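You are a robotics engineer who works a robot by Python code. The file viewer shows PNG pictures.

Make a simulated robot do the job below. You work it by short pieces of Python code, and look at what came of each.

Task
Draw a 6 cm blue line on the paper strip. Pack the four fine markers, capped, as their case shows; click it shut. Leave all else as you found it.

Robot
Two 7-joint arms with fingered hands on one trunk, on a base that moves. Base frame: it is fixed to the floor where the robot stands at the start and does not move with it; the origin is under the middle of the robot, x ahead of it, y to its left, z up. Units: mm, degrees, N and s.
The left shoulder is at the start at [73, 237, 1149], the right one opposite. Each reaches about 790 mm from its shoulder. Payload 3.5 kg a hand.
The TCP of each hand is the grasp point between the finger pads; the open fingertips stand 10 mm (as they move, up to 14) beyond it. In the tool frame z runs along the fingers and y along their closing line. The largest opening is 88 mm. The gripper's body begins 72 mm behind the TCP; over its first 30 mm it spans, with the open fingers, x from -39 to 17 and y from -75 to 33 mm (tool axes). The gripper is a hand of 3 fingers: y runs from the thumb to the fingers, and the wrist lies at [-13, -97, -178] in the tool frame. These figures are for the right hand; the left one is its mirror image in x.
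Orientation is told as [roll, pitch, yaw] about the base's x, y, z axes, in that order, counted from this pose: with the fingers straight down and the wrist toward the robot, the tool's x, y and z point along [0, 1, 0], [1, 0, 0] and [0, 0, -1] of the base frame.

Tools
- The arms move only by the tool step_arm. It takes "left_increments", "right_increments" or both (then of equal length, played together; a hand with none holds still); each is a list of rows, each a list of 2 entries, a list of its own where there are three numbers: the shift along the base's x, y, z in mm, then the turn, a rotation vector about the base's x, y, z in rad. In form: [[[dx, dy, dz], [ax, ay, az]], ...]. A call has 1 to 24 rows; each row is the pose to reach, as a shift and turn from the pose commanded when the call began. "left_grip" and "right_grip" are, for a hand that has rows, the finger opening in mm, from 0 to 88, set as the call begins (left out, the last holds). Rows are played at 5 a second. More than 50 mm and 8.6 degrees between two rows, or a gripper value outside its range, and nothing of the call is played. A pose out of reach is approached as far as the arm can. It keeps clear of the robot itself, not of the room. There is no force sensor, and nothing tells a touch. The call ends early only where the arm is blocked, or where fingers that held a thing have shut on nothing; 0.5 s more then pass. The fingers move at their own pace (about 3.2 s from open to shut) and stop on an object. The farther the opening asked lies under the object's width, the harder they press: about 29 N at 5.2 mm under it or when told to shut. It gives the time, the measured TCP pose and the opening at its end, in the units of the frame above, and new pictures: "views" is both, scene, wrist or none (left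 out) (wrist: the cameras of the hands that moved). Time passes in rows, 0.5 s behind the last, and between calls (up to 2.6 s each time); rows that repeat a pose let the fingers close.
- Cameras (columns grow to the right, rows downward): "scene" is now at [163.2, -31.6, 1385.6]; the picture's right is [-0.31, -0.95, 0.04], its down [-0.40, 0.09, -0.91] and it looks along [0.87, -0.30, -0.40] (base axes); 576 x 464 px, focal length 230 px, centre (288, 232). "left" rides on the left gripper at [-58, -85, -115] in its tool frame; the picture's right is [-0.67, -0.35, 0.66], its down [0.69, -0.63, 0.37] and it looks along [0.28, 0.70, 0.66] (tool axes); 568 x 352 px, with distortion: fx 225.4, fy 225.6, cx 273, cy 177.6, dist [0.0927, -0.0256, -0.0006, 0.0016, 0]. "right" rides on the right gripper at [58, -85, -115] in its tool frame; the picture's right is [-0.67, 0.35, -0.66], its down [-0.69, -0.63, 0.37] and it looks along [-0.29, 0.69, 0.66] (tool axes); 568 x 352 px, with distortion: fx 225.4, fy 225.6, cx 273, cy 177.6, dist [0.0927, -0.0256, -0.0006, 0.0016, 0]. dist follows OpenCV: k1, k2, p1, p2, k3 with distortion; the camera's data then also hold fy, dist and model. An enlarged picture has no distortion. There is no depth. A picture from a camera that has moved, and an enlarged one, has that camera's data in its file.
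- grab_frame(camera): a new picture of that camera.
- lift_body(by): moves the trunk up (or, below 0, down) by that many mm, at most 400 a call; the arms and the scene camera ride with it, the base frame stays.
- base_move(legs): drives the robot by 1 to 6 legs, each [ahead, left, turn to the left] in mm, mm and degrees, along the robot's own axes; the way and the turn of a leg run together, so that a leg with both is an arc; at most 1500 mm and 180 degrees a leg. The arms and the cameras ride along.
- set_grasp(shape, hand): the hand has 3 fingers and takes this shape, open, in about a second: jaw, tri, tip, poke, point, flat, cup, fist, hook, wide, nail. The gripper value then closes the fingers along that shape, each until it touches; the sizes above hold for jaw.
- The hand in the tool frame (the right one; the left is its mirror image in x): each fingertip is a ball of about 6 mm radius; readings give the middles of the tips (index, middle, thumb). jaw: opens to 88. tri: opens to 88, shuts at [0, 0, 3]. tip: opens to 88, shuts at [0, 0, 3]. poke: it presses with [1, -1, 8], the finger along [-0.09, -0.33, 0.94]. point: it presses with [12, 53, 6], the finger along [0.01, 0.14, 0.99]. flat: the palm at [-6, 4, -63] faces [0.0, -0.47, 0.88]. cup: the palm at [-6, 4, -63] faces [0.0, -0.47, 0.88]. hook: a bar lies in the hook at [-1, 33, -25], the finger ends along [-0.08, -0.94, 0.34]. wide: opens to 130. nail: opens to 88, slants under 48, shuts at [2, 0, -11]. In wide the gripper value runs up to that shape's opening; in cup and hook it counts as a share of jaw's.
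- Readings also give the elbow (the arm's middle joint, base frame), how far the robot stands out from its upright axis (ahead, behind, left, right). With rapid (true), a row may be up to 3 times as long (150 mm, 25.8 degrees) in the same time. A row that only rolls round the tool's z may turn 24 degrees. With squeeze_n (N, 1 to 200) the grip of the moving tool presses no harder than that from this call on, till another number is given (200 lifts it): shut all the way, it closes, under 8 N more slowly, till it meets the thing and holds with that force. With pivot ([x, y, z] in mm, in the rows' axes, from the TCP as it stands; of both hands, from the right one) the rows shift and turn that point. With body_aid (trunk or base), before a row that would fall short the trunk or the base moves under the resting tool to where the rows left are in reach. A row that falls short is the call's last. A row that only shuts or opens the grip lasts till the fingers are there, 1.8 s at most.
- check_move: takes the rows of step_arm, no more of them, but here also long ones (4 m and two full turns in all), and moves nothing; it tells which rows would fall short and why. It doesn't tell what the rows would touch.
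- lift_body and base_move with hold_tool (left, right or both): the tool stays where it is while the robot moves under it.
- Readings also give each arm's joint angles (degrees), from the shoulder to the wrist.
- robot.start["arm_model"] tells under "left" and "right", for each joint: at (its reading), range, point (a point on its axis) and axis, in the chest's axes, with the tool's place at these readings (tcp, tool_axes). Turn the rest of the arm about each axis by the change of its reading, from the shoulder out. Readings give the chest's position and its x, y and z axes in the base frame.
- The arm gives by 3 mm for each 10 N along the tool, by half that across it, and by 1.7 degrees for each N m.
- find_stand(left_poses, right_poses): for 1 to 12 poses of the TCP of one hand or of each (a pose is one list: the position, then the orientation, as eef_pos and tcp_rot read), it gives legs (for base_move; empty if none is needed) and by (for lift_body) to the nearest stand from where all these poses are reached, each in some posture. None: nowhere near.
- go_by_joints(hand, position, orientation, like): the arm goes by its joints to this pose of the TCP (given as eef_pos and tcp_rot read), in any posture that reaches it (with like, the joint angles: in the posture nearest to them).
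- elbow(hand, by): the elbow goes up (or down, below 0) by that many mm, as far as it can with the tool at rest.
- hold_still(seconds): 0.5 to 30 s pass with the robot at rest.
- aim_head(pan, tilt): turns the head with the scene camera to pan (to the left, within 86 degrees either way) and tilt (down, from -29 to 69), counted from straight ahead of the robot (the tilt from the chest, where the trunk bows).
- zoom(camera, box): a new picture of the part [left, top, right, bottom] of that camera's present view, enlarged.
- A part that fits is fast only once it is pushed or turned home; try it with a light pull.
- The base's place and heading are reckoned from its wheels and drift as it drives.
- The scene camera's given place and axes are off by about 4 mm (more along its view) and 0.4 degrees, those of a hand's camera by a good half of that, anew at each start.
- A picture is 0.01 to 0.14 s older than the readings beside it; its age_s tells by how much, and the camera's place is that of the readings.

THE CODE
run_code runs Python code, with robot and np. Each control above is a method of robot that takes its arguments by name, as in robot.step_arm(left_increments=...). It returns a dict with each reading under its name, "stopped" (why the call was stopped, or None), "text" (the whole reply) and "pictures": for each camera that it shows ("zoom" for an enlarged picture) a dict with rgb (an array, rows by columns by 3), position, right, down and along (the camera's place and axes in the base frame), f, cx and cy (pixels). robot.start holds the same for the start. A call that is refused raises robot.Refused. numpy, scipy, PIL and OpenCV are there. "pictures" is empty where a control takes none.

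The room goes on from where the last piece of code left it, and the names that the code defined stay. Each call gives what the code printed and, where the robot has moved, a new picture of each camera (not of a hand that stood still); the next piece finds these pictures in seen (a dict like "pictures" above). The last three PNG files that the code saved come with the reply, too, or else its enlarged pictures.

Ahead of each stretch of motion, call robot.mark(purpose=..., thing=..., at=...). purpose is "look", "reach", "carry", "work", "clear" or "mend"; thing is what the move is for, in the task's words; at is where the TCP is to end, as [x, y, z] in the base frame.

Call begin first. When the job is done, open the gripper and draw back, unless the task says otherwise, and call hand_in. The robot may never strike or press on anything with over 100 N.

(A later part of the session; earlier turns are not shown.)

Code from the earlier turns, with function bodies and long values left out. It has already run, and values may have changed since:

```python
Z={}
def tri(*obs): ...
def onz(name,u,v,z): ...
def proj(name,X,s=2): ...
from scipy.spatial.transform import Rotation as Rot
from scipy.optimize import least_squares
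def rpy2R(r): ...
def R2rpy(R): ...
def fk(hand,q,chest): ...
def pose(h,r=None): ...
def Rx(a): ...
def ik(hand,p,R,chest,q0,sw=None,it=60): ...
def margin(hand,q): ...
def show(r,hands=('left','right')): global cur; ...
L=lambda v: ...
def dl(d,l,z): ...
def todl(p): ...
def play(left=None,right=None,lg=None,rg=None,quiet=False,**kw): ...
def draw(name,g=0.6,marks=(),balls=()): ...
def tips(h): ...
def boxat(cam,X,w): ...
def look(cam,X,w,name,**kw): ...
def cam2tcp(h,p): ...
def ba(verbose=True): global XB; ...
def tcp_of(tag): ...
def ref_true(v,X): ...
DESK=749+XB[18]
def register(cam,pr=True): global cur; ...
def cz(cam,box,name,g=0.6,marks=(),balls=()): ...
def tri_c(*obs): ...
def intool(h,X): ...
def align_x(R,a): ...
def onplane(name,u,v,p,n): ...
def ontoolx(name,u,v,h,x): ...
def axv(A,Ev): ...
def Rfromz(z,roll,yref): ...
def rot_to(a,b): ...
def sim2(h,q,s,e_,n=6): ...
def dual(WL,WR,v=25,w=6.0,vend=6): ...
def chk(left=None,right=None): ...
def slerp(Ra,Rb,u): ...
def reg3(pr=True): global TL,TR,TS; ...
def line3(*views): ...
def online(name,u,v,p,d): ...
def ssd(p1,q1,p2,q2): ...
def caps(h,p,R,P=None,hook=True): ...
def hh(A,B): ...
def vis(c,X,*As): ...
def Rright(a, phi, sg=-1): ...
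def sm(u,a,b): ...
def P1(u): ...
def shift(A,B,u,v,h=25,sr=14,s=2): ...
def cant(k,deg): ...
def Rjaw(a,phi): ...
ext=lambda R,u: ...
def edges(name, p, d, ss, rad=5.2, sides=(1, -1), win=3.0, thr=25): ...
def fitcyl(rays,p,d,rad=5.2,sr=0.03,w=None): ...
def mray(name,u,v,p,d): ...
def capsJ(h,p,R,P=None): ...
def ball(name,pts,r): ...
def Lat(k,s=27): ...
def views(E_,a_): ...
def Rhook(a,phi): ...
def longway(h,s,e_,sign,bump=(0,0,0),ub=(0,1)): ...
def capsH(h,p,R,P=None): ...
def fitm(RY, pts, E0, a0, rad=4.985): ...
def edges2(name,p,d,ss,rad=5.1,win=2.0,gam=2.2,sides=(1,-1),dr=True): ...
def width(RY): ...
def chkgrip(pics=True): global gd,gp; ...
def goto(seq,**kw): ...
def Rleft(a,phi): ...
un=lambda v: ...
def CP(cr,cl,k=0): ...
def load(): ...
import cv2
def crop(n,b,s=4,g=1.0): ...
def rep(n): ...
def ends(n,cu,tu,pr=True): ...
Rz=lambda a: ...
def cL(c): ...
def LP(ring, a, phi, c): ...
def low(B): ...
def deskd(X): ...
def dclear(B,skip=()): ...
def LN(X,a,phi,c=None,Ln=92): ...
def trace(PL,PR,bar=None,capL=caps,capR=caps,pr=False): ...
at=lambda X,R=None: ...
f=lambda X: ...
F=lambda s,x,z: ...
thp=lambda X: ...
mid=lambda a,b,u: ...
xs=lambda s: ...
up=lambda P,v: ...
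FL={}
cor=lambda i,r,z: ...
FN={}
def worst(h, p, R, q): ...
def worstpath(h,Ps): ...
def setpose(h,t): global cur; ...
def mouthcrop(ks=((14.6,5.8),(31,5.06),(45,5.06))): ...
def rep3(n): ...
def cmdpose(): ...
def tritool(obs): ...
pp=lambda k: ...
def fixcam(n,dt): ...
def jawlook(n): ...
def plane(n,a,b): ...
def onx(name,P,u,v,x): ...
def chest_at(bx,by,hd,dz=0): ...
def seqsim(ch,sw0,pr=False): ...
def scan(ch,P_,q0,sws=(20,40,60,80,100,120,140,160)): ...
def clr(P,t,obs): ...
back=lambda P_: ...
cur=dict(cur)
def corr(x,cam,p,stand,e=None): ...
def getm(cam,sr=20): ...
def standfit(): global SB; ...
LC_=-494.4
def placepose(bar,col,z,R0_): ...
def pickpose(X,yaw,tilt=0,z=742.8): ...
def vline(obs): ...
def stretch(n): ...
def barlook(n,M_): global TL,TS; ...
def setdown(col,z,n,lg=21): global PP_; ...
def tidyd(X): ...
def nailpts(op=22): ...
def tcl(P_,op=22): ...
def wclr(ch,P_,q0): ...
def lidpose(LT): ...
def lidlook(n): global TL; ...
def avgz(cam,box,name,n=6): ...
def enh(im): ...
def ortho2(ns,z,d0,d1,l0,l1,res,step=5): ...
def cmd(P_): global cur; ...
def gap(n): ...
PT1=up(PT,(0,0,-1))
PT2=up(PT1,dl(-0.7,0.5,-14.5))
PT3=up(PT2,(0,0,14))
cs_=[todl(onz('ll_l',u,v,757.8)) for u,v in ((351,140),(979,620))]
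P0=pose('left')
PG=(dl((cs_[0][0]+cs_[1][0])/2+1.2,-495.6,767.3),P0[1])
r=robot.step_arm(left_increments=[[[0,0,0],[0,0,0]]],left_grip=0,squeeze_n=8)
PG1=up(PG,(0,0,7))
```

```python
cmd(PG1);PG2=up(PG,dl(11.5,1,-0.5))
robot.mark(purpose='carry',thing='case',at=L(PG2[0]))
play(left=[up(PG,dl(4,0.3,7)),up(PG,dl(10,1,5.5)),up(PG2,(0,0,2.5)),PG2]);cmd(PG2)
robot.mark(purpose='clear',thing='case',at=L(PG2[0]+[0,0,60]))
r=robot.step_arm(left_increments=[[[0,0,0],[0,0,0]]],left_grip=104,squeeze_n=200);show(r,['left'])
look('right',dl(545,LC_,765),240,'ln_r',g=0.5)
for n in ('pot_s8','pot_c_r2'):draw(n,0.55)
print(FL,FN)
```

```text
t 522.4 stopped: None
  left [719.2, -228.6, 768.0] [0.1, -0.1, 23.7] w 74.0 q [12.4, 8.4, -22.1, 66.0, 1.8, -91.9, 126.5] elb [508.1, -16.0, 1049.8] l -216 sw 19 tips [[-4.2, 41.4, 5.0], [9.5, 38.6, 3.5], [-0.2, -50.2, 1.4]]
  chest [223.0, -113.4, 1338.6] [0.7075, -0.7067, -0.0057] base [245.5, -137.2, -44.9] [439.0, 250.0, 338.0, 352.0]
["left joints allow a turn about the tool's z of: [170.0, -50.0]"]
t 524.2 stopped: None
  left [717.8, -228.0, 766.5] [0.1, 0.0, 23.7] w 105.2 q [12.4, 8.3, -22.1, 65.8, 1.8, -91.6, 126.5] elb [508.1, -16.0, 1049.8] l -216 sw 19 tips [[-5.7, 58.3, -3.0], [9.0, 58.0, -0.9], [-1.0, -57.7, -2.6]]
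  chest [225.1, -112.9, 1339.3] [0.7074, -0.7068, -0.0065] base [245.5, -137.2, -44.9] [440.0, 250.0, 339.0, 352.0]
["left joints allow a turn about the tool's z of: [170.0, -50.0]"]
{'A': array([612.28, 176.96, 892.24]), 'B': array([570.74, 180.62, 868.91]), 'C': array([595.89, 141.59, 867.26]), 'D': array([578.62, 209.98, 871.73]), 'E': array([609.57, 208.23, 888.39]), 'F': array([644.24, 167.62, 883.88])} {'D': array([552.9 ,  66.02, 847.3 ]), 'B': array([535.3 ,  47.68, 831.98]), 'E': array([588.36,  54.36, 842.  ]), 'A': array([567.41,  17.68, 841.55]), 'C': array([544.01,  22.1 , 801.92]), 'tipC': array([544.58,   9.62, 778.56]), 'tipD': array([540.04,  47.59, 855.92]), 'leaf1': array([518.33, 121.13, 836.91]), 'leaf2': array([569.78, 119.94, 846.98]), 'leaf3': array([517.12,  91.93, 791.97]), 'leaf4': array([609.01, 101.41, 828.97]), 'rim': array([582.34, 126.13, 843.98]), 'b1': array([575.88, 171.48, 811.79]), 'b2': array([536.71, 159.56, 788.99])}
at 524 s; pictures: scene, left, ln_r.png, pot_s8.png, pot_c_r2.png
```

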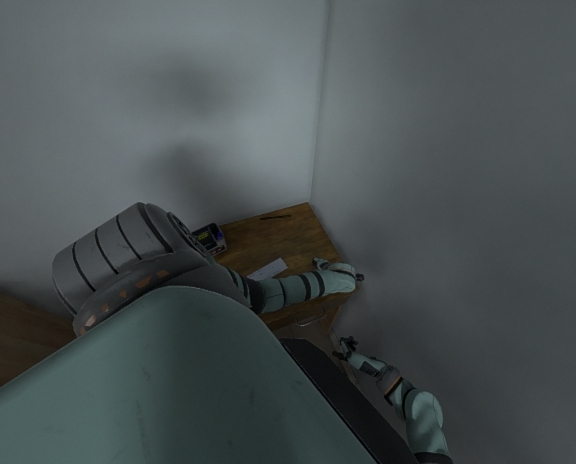

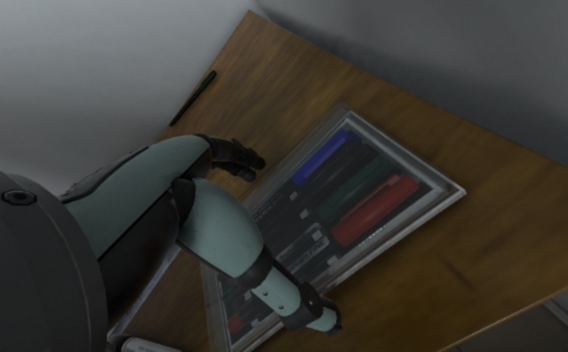

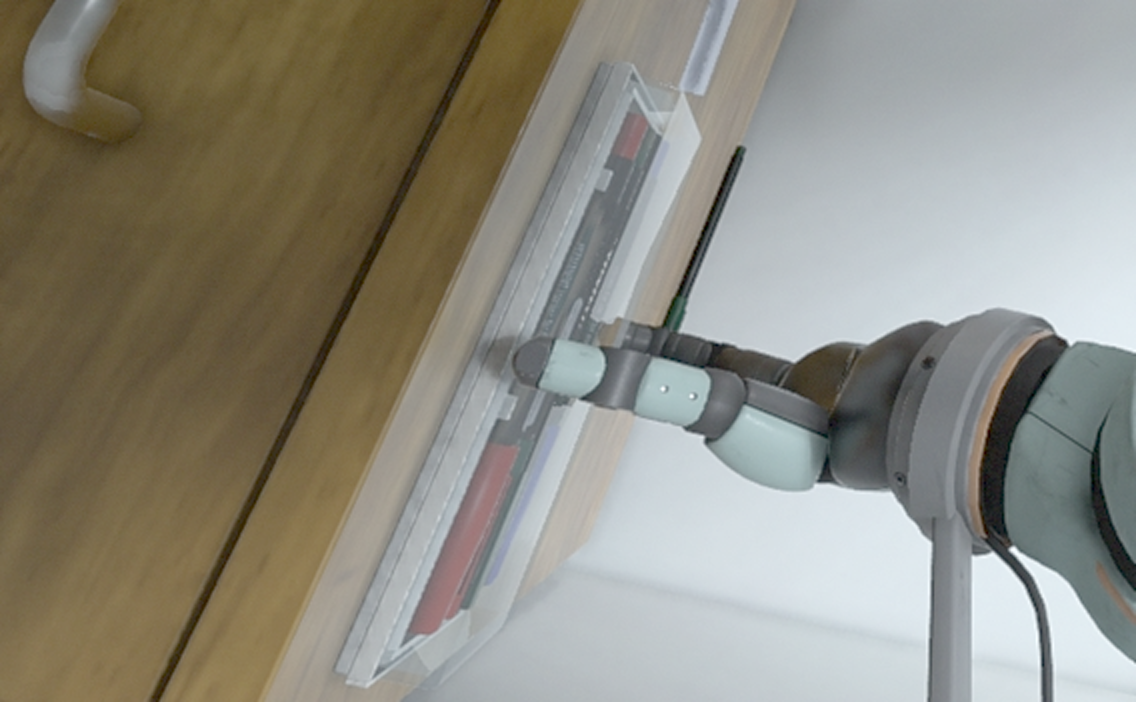

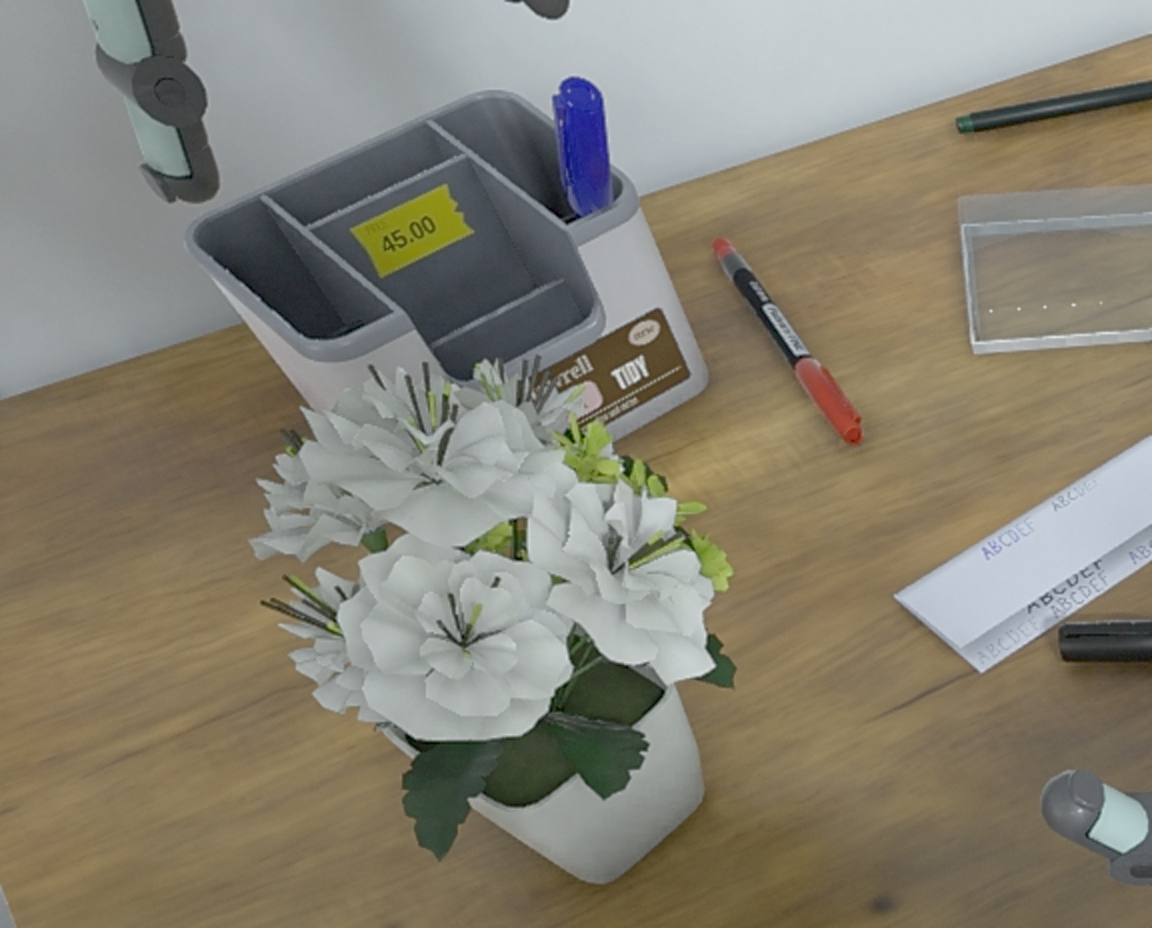

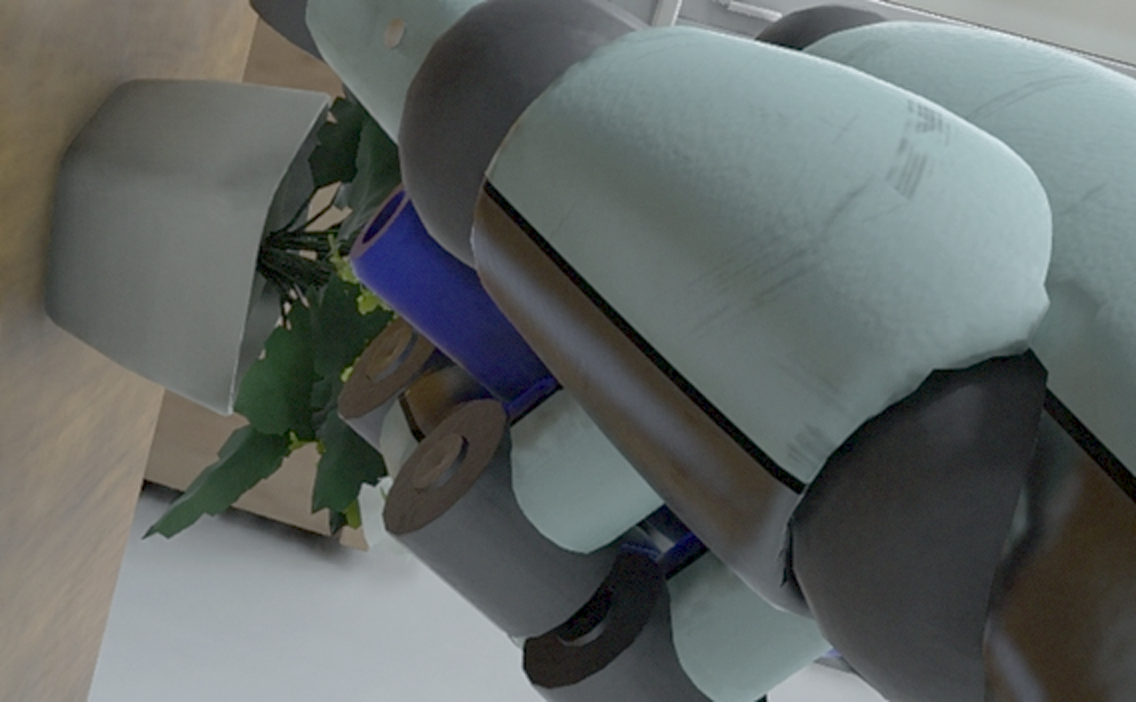

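```python
ks='ABCDE';A_=np.array([FL[k] for k in ks]+[[608,238,807.6]]);B_=np.array([FN[k] for k in ks]+[FN['rim']])
Rk,rs=Rot.align_vectors(B_-B_.mean(0),A_-A_.mean(0));Rk=Rk.as_matrix();tk=B_.mean(0)-Rk@A_.mean(0);print(np.linalg.norm(A_@Rk.T+tk-B_,axis=1))
O0=np.array([606.5,194,DESK]);RO0=Rz(42.2)
O1=Rk@O0+tk;RO1=Rk@RO0;print(O1,RO1,np.degrees(Rot.from_matrix(Rk).magnitude()))
def ringp(a,r,z,n=6):
    o=[]
    for k in range(4):
        c=np.array([[1,1],[-1,1],[-1,-1],[1,-1]][k])*(a-r)
        o+=[[c[0]+r*np.cos(t),c[1]+r*np.sin(t),z] for t in np.radians(90*k+np.linspace(0,90,n))]
    return np.array(o)
def potm(s):return np.vstack([ringp(s[0],s[4],1),ringp(s[1],s[4],s[3]*0.5),ringp(s[2],s[4],s[3])])
SIL={'pt_l2':[(440,154),(620,152),(795,168),(860,210),(912,255),(917,290),(890,440),(858,580),(830,601),(670,645),(470,678),(432,520),(428,200)],
'pt_l1':[(450,326),(545,250),(640,195),(735,149),(775,154),(850,250),(912,345),(902,430),(858,548),(800,570),(520,457)],
'pt_s1':[(360,402),(300,452),(240,515),(172,615),(125,715),(200,788),(295,843),(330,830),(420,760),(520,655),(579,560)]}
RIM={'pt_l2':[(460,205),(475,300),(472,500)],'pt_l1':[(600,275),(700,365),(800,478)],'pt_s1':[(240,545),(300,597),(370,644)]}
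SIL0={'pot_c_r2':[(135,80),(240,82),(328,96),(62,160),(48,300),(140,375),(228,413)],'pot_s8':[(470,803),(540,850),(598,883),(660,845),(703,795),(696,740),(675,688)]}
RIM0={'pot_c_r2':[(280,185),(250,290)],'pot_s8':[(515,812),(570,785),(655,715)]}
def sres(s,O,R,S_,Rm_):
    M=potm(s)@R.T+O;o=[]
    for D,sl in ((S_,slice(None)),(Rm_,slice(48,None))):
        for n,pts in D.items():
            h=cv2.convexHull(proj(Z[n],M[sl]).astype(np.float32));o+=[cv2.pointPolygonTest(h,(float(u),float(v)),True) for u,v in pts]
    return o
def unp(x):return x[:5],O1+x[5:8],cv2.Rodrigues(np.radians(x[8:11]))[0]@RO1,O0+[x[11],x[12],0],Rz(x[13])@RO0
def f(x):
    s,O,R,Oa,Ra=unp(x);return np.array(sres(s,O,R,SIL,RIM)+sres(s,Oa,Ra,SIL0,RIM0))
from scipy.optimize import approx_fprime
o=least_squares(f,np.r_[27,32,35,58,9,np.zeros(9)],jac=lambda x:np.array([(f(x+0.02*e)-f(x-0.02*e))/0.04 for e in np.eye(14)]).T,loss='soft_l1');print(o.x,np.abs(o.fun).mean())
PS_,PO,PRo,PO0,PRo0=unp(o.x);print(PO,PRo,PO0,(potm(PS_)@PRo.T+PO)[:,2].min())
for n in ('pt_l2','pt_s1'):draw(n,0.55,marks=list(potm(PS_)@PRo.T+PO)+[PRo@PRo0.T@(FL[k]-PO0)+PO for k in FL])
```

```text
[13.2   4.09  6.77 10.27 17.29 11.34]
[560.61 151.12 767.4 ] [[ 0.92 -0.38  0.1 ]
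 [ 0.29  0.49 -0.82]
 [ 0.27  0.79  0.56]] 58.26214753633573
[ 27.01  32.68  35.17  55.74   9.97   9.3    7.82  11.66   9.37 -10.54   2.07   0.71   1.73   3.23] 1.5154032202105527
[569.91 158.94 779.06] [[ 0.84 -0.54  0.04]
 [ 0.26  0.34 -0.9 ]
 [ 0.48  0.77  0.43]] [607.21 195.73 749.66] 749.3318090636731
at 524 s; pictures: pt_l2.png, pt_s1.png
```

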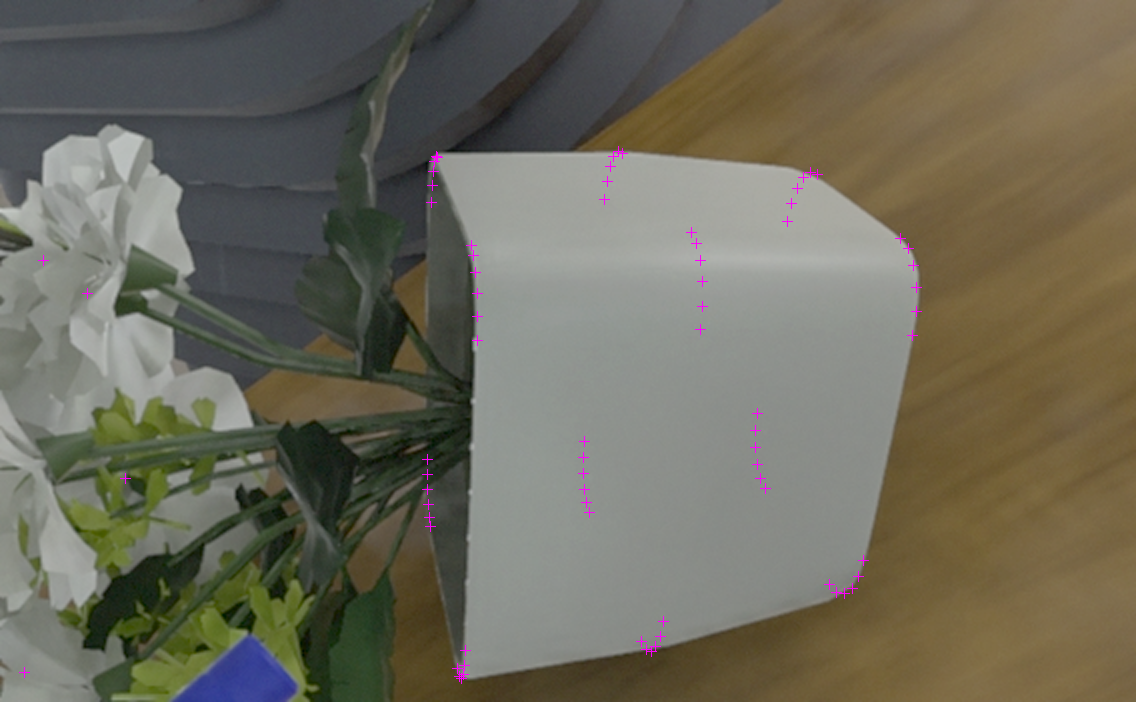

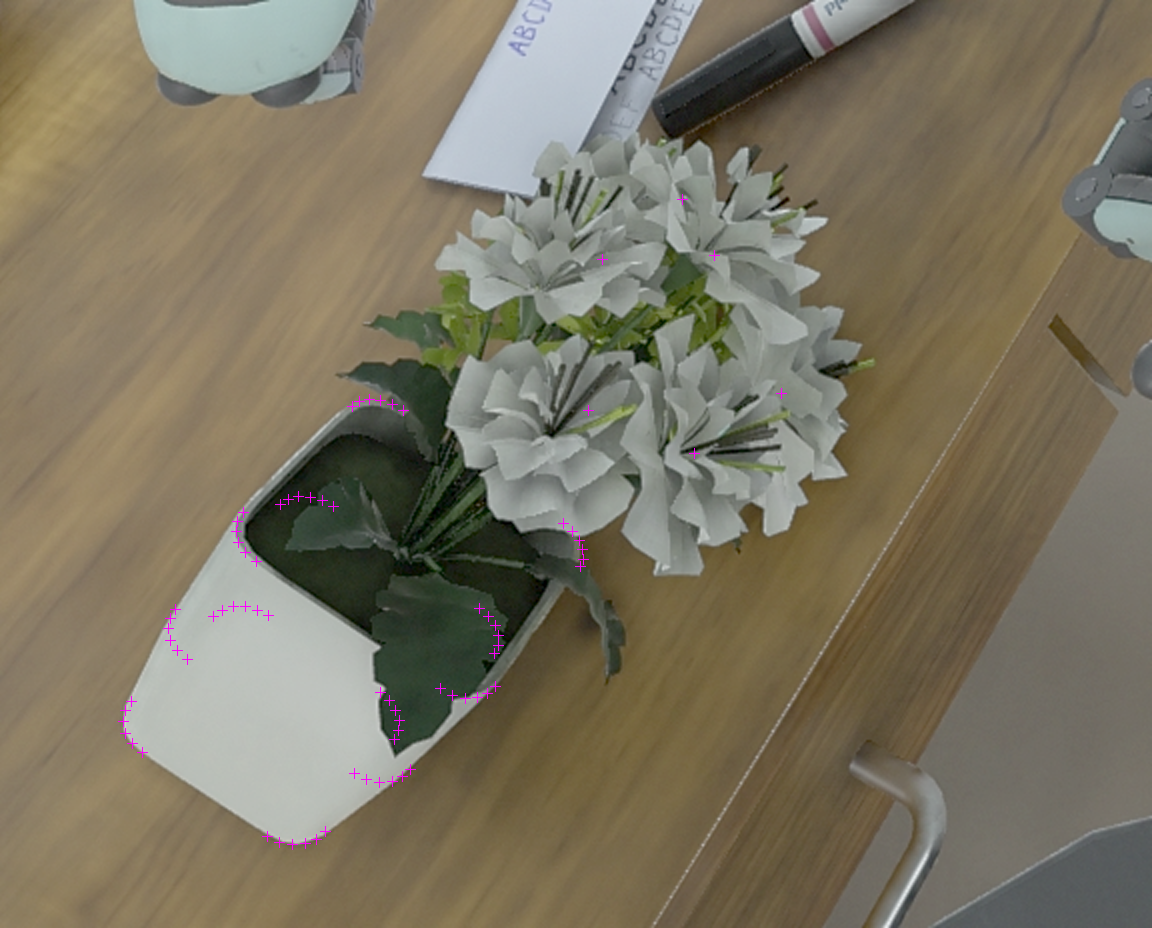

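```python
LF=[tri(('pt_l1',315,233),('pt_s1',396,755),('pt_l2',433,3)),tri(('pt_l1',948,614),('pt_s1',338,375)),tri(('pt_l1',1026,647),('pt_s1',365,324))]+[(FN['leaf3'],0),(FN['leaf2'],0)]
print([(a.round(),np.round(b,1)) for a,b in LF])
LFp=[PRo.T@(a-PO) for a,b in LF];print(np.round(LFp))
BLp={k:PRo.T@(FN[k]-PO) for k in 'ABCDE'};BL0={k:PRo0.T@(FL[k]-PO0) for k in FL}
for k in range(4):
    print(k,[round(min(np.linalg.norm(Rz(90*k)@b-a) for a in BL0.values())) for b in BLp.values()])
for n in ('pot_s8','pot_c_r2'):draw(n,0.55,balls=[(PRo0@p+PO0,2) for p in LFp],marks=[PRo0@p+PO0 for p in BLp.values()])
```

```text
[(array([518., 121., 837.]), array([0.1, 0.1, 0.1])), (array([635., 107., 784.]), array([5.8, 5.8])), (array([650., 104., 770.]), array([2., 2.])), (array([517.,  92., 792.]), np.int64(0)), (array([570., 120., 847.]), np.int64(0))]
[[-26.  59.  57.]
 [ 43. -49.  51.]
 [ 49. -69.  49.]
 [-56.  16.  64.]
 [ 22.  39.  64.]]
0 [21, 7, 21, 10, 19]
1 [16, 26, 9, 24, 14]
2 [18, 39, 38, 27, 26]
3 [18, 31, 20, 33, 24]
at 524 s; pictures: pot_s8.png, pot_c_r2.png
```

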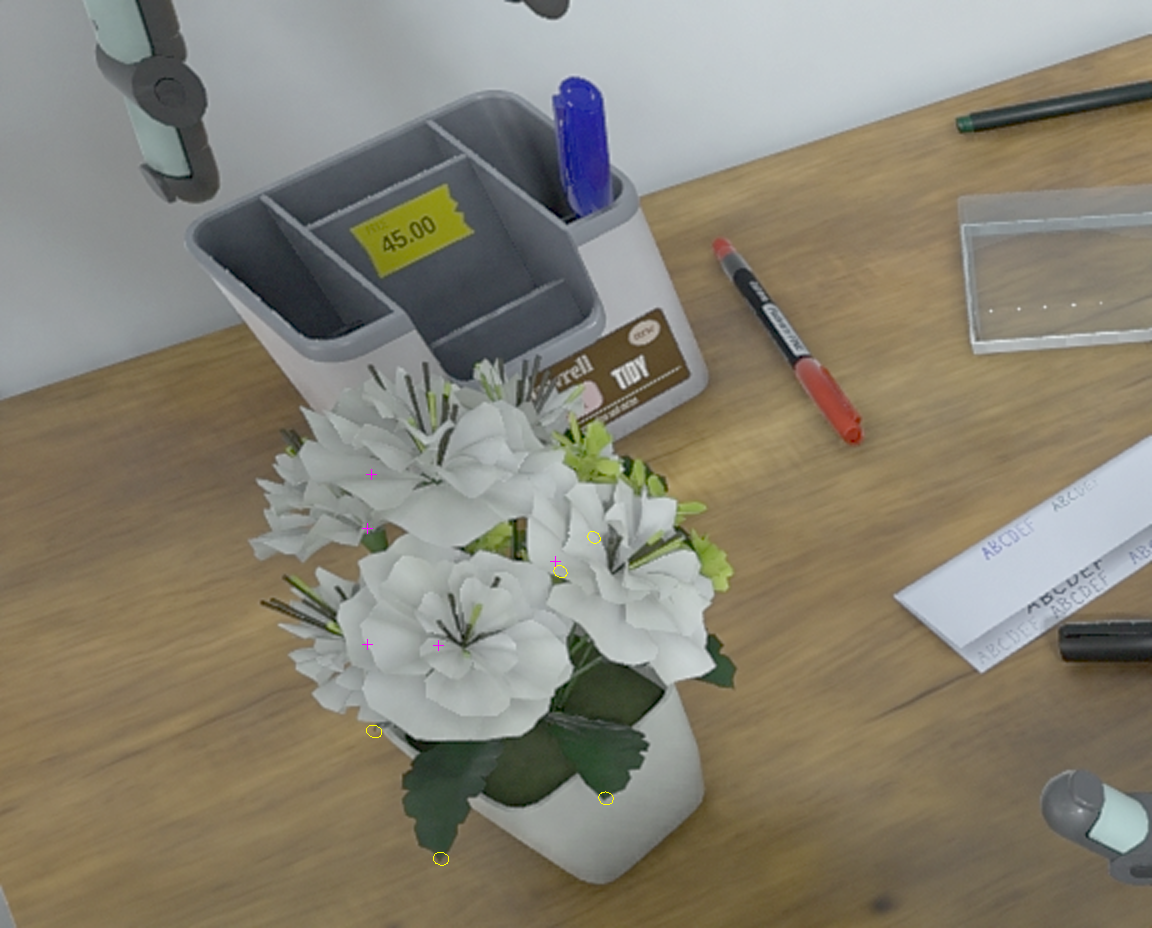

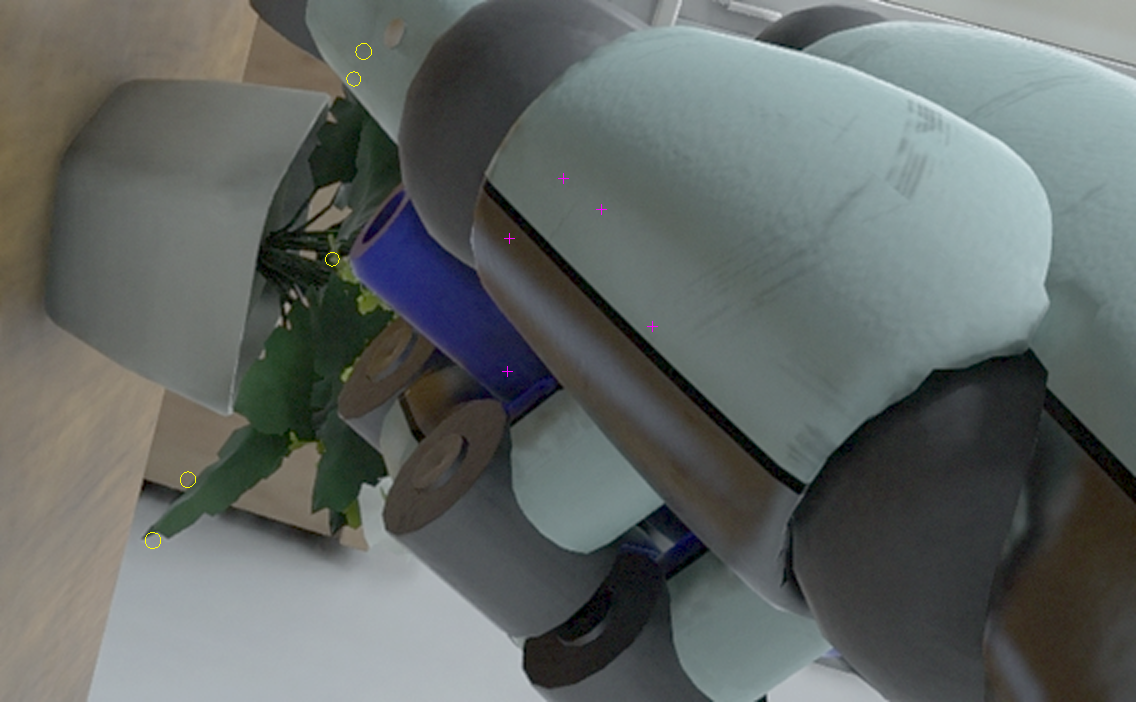

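```python
from scipy.spatial import ConvexHull,cKDTree
Pl_=(np.array([876.95,-37.62,763.96]),rpy2R([0.05,-0.15,-0.71]))
for nm,o in dict(thMCP=[('lc_l',258,552),('lc_r',628,320)],thIP=[('lc_l',457,601),('lc_r',541,291)],PIP=[('lc_l',228,170),('lc_r',549,440)]).items():
    X,e=tri(*o);print(nm,Pl_[1].T@(X-Pl_[0]),e)
sph=lambda c,r:[c+r*un(v) for v in np.random.RandomState(0).randn(40,3)]
FP_=np.array(LFp+[PRo.T@(FN['leaf4']-PO),[-20,-65,55],[-32,38,66],[-10,45,66],[0,0,50]]+sum([sph(b+[0,0,3],27) for b in list(BLp.values())+[BL0['F']]],[]))
Hh_=ConvexHull(FP_);bc=np.random.RandomState(1).dirichlet([0.6,0.6,0.6],300);FT_=cKDTree(np.vstack([bc@FP_[s] for s in Hh_.simplices]+[FP_]))
def fold(X):
    s=(X@Hh_.equations[:,:3].T+Hh_.equations[:,3]).max(1);return np.where(s>0,FT_.query(X)[0],s)
def handS(op):
    k=(op-77)/2;o=[]
    def cap(a,b,r,n=4):o.extend([(*(np.array(a)+(np.array(b)-np.array(a))*u),r) for u in np.linspace(0,1,n)])
    cap((0,-46-k,2),(0,-43-0.8*k,-18),7);cap((-3,-43-0.8*k,-18),(3,-43-0.8*k,-18),7,2);cap((0,-43-0.8*k,-18),(-1,-38-0.5*k,-43),7.5)
    cap((-1,-38-0.5*k,-43),(-1,-38-0.5*k,-43),10.5,1);cap((-3,-36-0.4*k,-57),(-5,-33,-72),14.5,3);cap((-6,-32,-85),(0,-35,-95),14,2)
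    for x in (-5,9.5):
        cap((x,44+k,3),(x,44+0.9*k,-10),7.5,2);cap((x,44+0.9*k,-10),(x,41+0.6*k,-31),8);cap((x,41+0.6*k,-31),(x,21,-68),8.5,5)
    for x in (-4,6,14):cap((x,14,-74),(x,-25,-92),12,5)
    return np.array(o)
wax=un(np.array([0,-0.577,-0.817]));wb=np.cross(wax,[1,0,0])
WS=np.array([(*(np.array([13,-44,-106.])+wax*t+(r-3)*(np.cos(a)*np.array([1,0,0])+np.sin(a)*wb)),3) for t,r in ((3,37),(25,37),(45,35)) for a in np.linspace(0,2*np.pi,24,endpoint=False)]+[(13,-97,-178,55),(-58,-85,-115,18),(-62,-95,-125,20)])
def gpose(g,z,al,be=0,ga=0):
    R=np.c_[[0,0,-1],[1,0,0],[0,-1,0]]   # tool axes in the pot frame
    R=Rz(ga)@cv2.Rodrigues(np.radians([0,be,0.]))[0]@cv2.Rodrigues(np.radians([al,0,0.]))[0]@R
    return np.array([0,g,z]),R
W_=lambda O,R,G:(O+R@G[0],R@G[1])
def gclr(G,op=84):
    S=np.vstack([handS(op),handS(62),WS]);X=S[:,:3]@G[1].T+G[0]
    return [round((fold(X)-S[:,3]).min(),1)]+[round(((X@R.T+O)[:,2]-S[:,3]).min()-DESK,1) for O,R in ((PO,PRo),(PO0,PRo0))]
for g in (0,8,15):
    for z in (24,30,36):
        print(g,z,[(al,list(map(float,gclr(gpose(g,z,al))))) for al in (10,15,20,25)])
```

```text
thMCP [ -1.82 -37.46 -45.05] [1.11 1.11]
thIP [ -6.07 -43.53 -15.25] [0.57 0.57]
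PIP [-10.53  38.91 -29.9 ] [0.47 0.47]
0 24 [(10, [4.8, 7.5, -12.9]), (15, [-0.3, 7.5, 2.5]), (20, [-5.0, 7.4, 6.5]), (25, [-9.3, 7.4, 6.6])]
0 30 [(10, [-0.4, 10.1, -6.9]), (15, [-4.9, 10.1, 8.5]), (20, [-8.4, 10.0, 12.5]), (25, [-12.6, 10.0, 12.6])]
0 36 [(10, [-4.9, 12.7, -0.9]), (15, [-9.3, 12.6, 14.5]), (20, [-12.5, 12.6, 18.5]), (25, [-13.4, 12.6, 18.6])]
8 24 [(10, [7.1, 13.7, -12.9]), (15, [2.4, 13.6, 2.5]), (20, [-1.9, 13.6, 6.5]), (25, [-5.9, 13.6, 6.6])]
8 30 [(10, [1.7, 16.2, -6.9]), (15, [-2.6, 16.2, 8.5]), (20, [-6.4, 16.2, 12.5]), (25, [-9.1, 16.2, 12.6])]
8 36 [(10, [-3.0, 18.8, -0.9]), (15, [-6.2, 18.8, 14.5]), (20, [-8.1, 18.7, 18.5]), (25, [-10.0, 18.7, 18.6])]
15 24 [(10, [9.5, 19.0, -12.9]), (15, [5.0, 19.0, 2.5]), (20, [0.6, 19.0, 6.5]), (25, [-3.4, 19.0, 6.6])]
15 30 [(10, [4.8, 21.6, -6.9]), (15, [0.8, 21.6, 8.5]), (20, [-2.7, 21.5, 12.5]), (25, [-5.2, 21.5, 12.6])]
15 36 [(10, [1.0, 24.2, -0.9]), (15, [-1.8, 24.2, 14.5]), (20, [-3.6, 24.1, 18.5]), (25, [-5.7, 24.1, 18.6])]
at 524 s; pictures: none, as the robot has not moved
```

```python
for o in ([('pot_s8',735,686),('pot_c_r2',235,410)],[('pot_s8',735,686),('pot_c_r2',315,510)],[('pot_s8',730,572),('pot_c_r2',357,520)]):
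    X,e=tri(*o);p=PRo0.T@(X-PO0);print(p,e,PRo@p+PO)
print(PRo@BL0['F']+PO)
draw('pt_r1',0.45);draw('pt_r2',0.45);look('right',(570,80,800),130,'pt_r3',g=0.45);
```

```text
[-12.28 -62.37  47.94] [21.5 21.5] [595.27  91.14 745.9 ]
[ -8.82 -67.97  62.6 ] [36.17 36.17] [601.77  76.92 749.53]
[ -8.76 -84.18  82.88] [21.41 21.41] [611.4   53.09 745.82]
[605.18  23.65 804.09]
at 527 s; pictures: pt_r1.png, pt_r2.png, pt_r3.png
```

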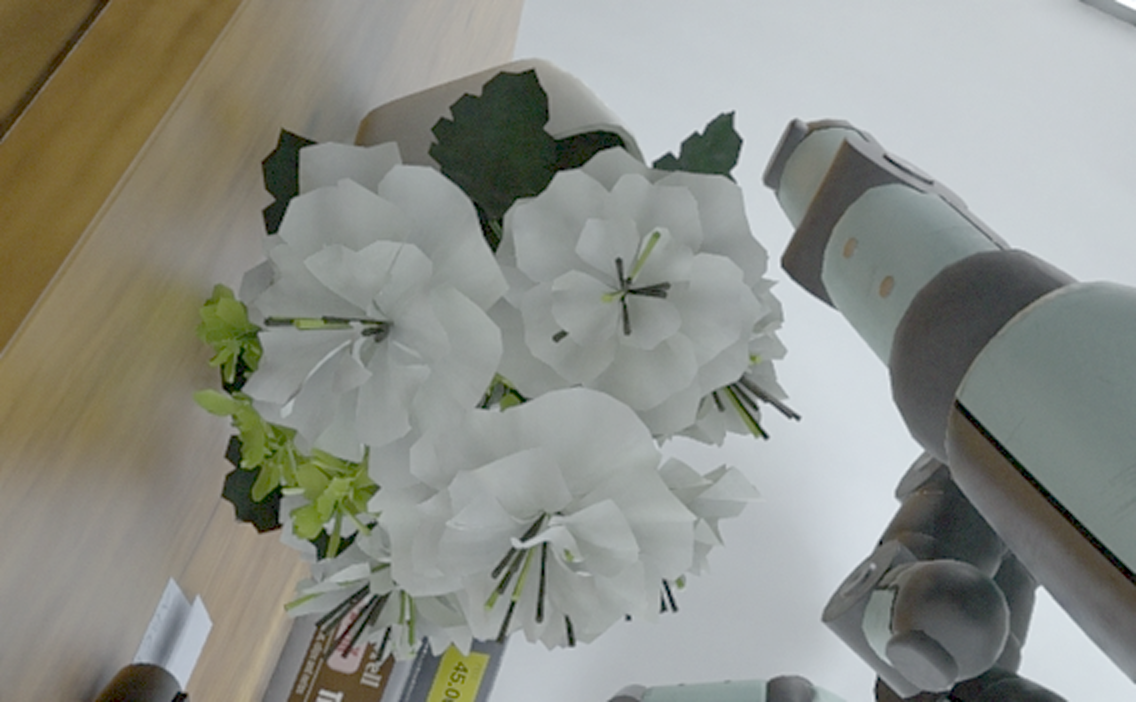

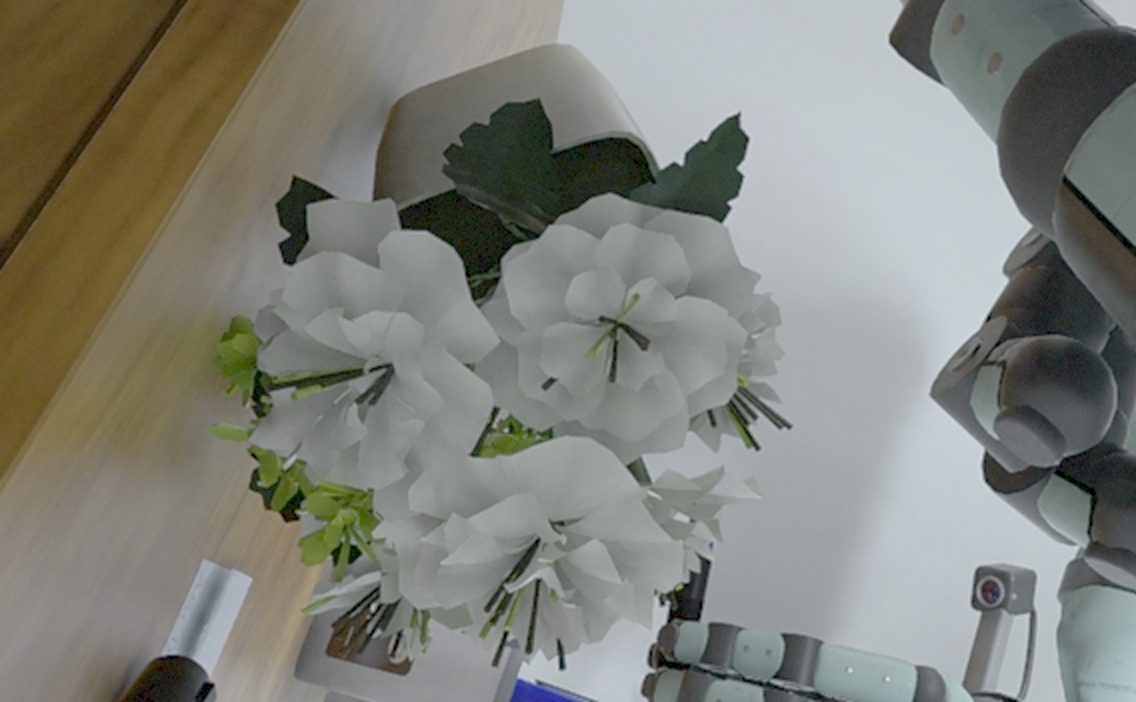

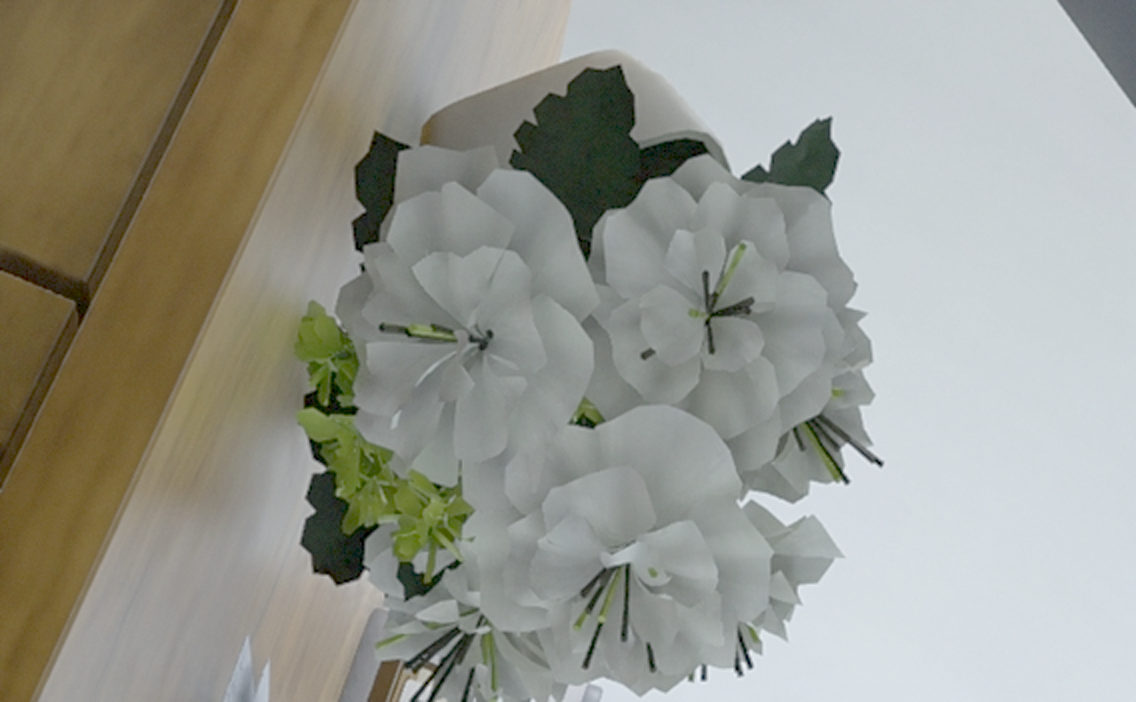

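```python
for prm in [(12,27,13,0,5),(10,27,13,0,5),(10,28,12,0,6),(8,27,12,0,6),(10,30,11,0,6)]:print(prm,gclr(gpose(*prm),96))
GP=gpose(10,28,12,0,5)
G1=W_(PO,PRo,GP);PRoT=PRo0@cv2.Rodrigues(np.radians([5.,0,0]))[0];G2=W_(PO0+[0,0,2.4],PRoT,GP)
G0=W_(PO,PRo,(GP[0]+[-4,55,3],GP[1]));G3=up(G2,PRo0@[-6,75,3]);G4=up(G2,PRo0@[-30,130,50])
for g in (G0,G1,G2,G3,G4):print(todl(g[0]).round(),R2rpy(g[1]).round(),'wrist',todl(g[0]+g[1]@[13,-97,-178]).round())
SEQP=[G0,G1,up(mid(G1,G2,0.5),(0,0,15)),G2,G3,G4]
def ride(P_,bx,by,hd,dz):
    b=np.array(cur['robot x, y, heading']);Q=Rz(hd-b[2]);return Q@(P_[0]-np.r_[b[:2],0])+[bx,by,dz],Q@P_[1]
res=[]
for hd in (-45,-25,-5,15):
  for bd_ in (0,80,160):
    for bl_ in (0,100,200,300):
      for dz in (-130,-60):
        b=dl(bd_,bl_,0);ch=chest_at(b[0],b[1],hd,dz)
        q,e,P=ik('left',*G2,ch,[10,30,-30,100,0,-90,80],sw=40,it=40)
        if e>1:continue
        o=[];PRr2=ride(pose('right'),b[0],b[1],hd,dz);A=capsH('right',*PRr2,fk('right',cur['right_joint angles'],ch)[2]);qq={}
        for seq in (SEQP[3::-1],SEQP[4:]):
            q_=q
            for g in seq:
                q_,e,P=ik('left',*g,ch,q_,it=30);B=capsJ('left',*g,P)
                o.append([margin('left',q_) if e<1 else -99,hh(A,B)[0],min(np.linalg.norm((P[k]-b)[:2]) for k in (3,5)),abs(q_[5])])
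        res.append((np.min(o,0).round().tolist(),(bd_,bl_,hd,dz),q.round().tolist()))
res.sort(key=lambda r:-min(r[0][0],r[0][1]/1.5,(r[0][2]-200)/2.5))
for r in res[:14]:print(r)
```

```text
(12, 27, 13, 0, 5) [np.float64(4.3), np.float64(11.6), np.float64(-0.6)]
(10, 27, 13, 0, 5) [np.float64(3.8), np.float64(10.1), np.float64(-0.6)]
(10, 28, 12, 0, 6) [np.float64(4.2), np.float64(9.8), np.float64(-2.7)]
(8, 27, 12, 0, 6) [np.float64(4.5), np.float64(7.9), np.float64(-3.7)]
(10, 30, 11, 0, 6) [np.float64(3.5), np.float64(10.7), np.float64(-3.8)]
[549. -72. 840.] [-19. -33.  20.] wrist [383.   7. 926.]
[574. -99. 799.] [-19. -33.  20.] wrist [407. -20. 885.]
[632. -55. 781.] [-73.  -0.  50.] wrist [466.  56. 820.]
[598.  13. 784.] [-73.  -0.  50.] wrist [433. 124. 823.]
[556.  55. 831.] [-73.  -0.  50.] wrist [390. 166. 870.]
([-21.0, 21.0, 223.0, 40.0], (160, 0, 15, -130), [19.0, 16.0, -56.0, 74.0, -58.0, -40.0, 193.0])
([-22.0, 158.0, 364.0, 38.0], (0, 100, -25, -130), [9.0, 24.0, -19.0, 68.0, -58.0, -38.0, 194.0])
([-22.0, 88.0, 303.0, 35.0], (80, 0, -5, -130), [8.0, 23.0, -33.0, 77.0, -60.0, -35.0, 191.0])
([-23.0, 204.0, 369.0, 49.0], (0, 200, -45, -130), [2.0, 25.0, -8.0, 72.0, -52.0, -49.0, 195.0])
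([-24.0, 214.0, 355.0, 35.0], (0, 100, -45, -130), [-14.0, 21.0, 6.0, 84.0, -61.0, -36.0, 190.0])
([-25.0, 180.0, 364.0, 23.0], (0, 0, -25, -130), [-5.0, 24.0, -4.0, 78.0, -68.0, -24.0, 190.0])
([-25.0, 102.0, 317.0, 54.0], (80, 100, -25, -130), [2.0, 24.0, -29.0, 82.0, -51.0, -54.0, 195.0])
([-25.0, 69.0, 316.0, 46.0], (80, 100, -5, -130), [23.0, 15.0, -45.0, 62.0, -54.0, -46.0, 197.0])
([-27.0, 55.0, 223.0, 50.0], (160, 0, -5, -130), [2.0, 26.0, -44.0, 89.0, -55.0, -50.0, 194.0])
([-27.0, 21.0, 239.0, 62.0], (160, 100, -5, -130), [17.0, 17.0, -56.0, 76.0, -45.0, -62.0, 199.0])
([-28.0, 121.0, 303.0, 36.0], (80, 0, -25, -130), [-14.0, 23.0, -13.0, 91.0, -64.0, -37.0, 191.0])
([-28.0, 137.0, 355.0, 22.0], (0, 0, -5, -130), [19.0, 20.0, -26.0, 59.0, -75.0, -24.0, 200.0])
([-28.0, -5.0, 239.0, 48.0], (160, 100, 15, -130), [30.0, 1.0, -64.0, 55.0, -54.0, -48.0, 200.0])
([-29.0, 141.0, 312.0, 66.0], (80, 200, -45, -130), [-3.0, 25.0, -19.0, 83.0, -45.0, -66.0, 199.0])
at 527 s; pictures: none, as the robot has not moved
```

```python
import inspect
r=robot.grab_frame(camera='scene');print(r['text'])
from PIL import Image
Image.fromarray(r['pictures']['scene']['rgb']).resize((1152,928)).save('s.png')
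r=robot.grab_frame(camera='right');Image.fromarray(r['pictures']['right']['rgb']).resize((1136,704)).save('r.png')
r=robot.grab_frame(camera='left');Image.fromarray(r['pictures']['left']['rgb']).resize((1136,704)).save('l.png')
print(cur['text'])
```

```text
taken
clock: 524.2
left_eef_pos: [717.8, -228.0, 766.5]
left_tcp_rot: [0.1, 0.0, 23.7]
left_gripper_width: 105.2
left_shape: wide
left_fingertips: [[-5.7, 58.3, -3.0], [9.0, 58.0, -0.9], [-1.0, -57.7, -2.6]]
left_joint angles: [12.4, 8.3, -22.1, 65.8, 1.8, -91.6, 126.5]
left_elbow: [508.1, -16.0, 1049.8]
right_eef_pos: [495.3, -284.7, 862.1]
right_tcp_rot: [-68.0, -14.6, 90.3]
right_gripper_width: 7.0
right_shape: hook
right_fingertips: [[7.1, 0.2, -38.4], [-11.0, -1.0, -34.2], [40.5, 41.3, -34.8]]
right_joint angles: [3.1, 10.7, -40.9, 74.0, 123.6, -56.8, -160.5]
right_elbow: [81.9, -365.2, 1039.2]
left joints allow a turn about the tool's z of: [170.0, -50.0]
trunk travel left (down, up): [-413.0, 42.0]
robot x, y, heading: [245.5, -137.2, -44.9]
stands out: [440.0, 250.0, 339.0, 352.0]
chest position: [225.1, -112.9, 1339.3]
chest axes: [[0.7074, -0.7068, -0.0065], [0.7068, 0.7074, -0.0002], [0.0047, -0.0044, 1.0]]
head pan, tilt: [48.1, 52.0]
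at 529 s; pictures: s.png, r.png, l.png
```

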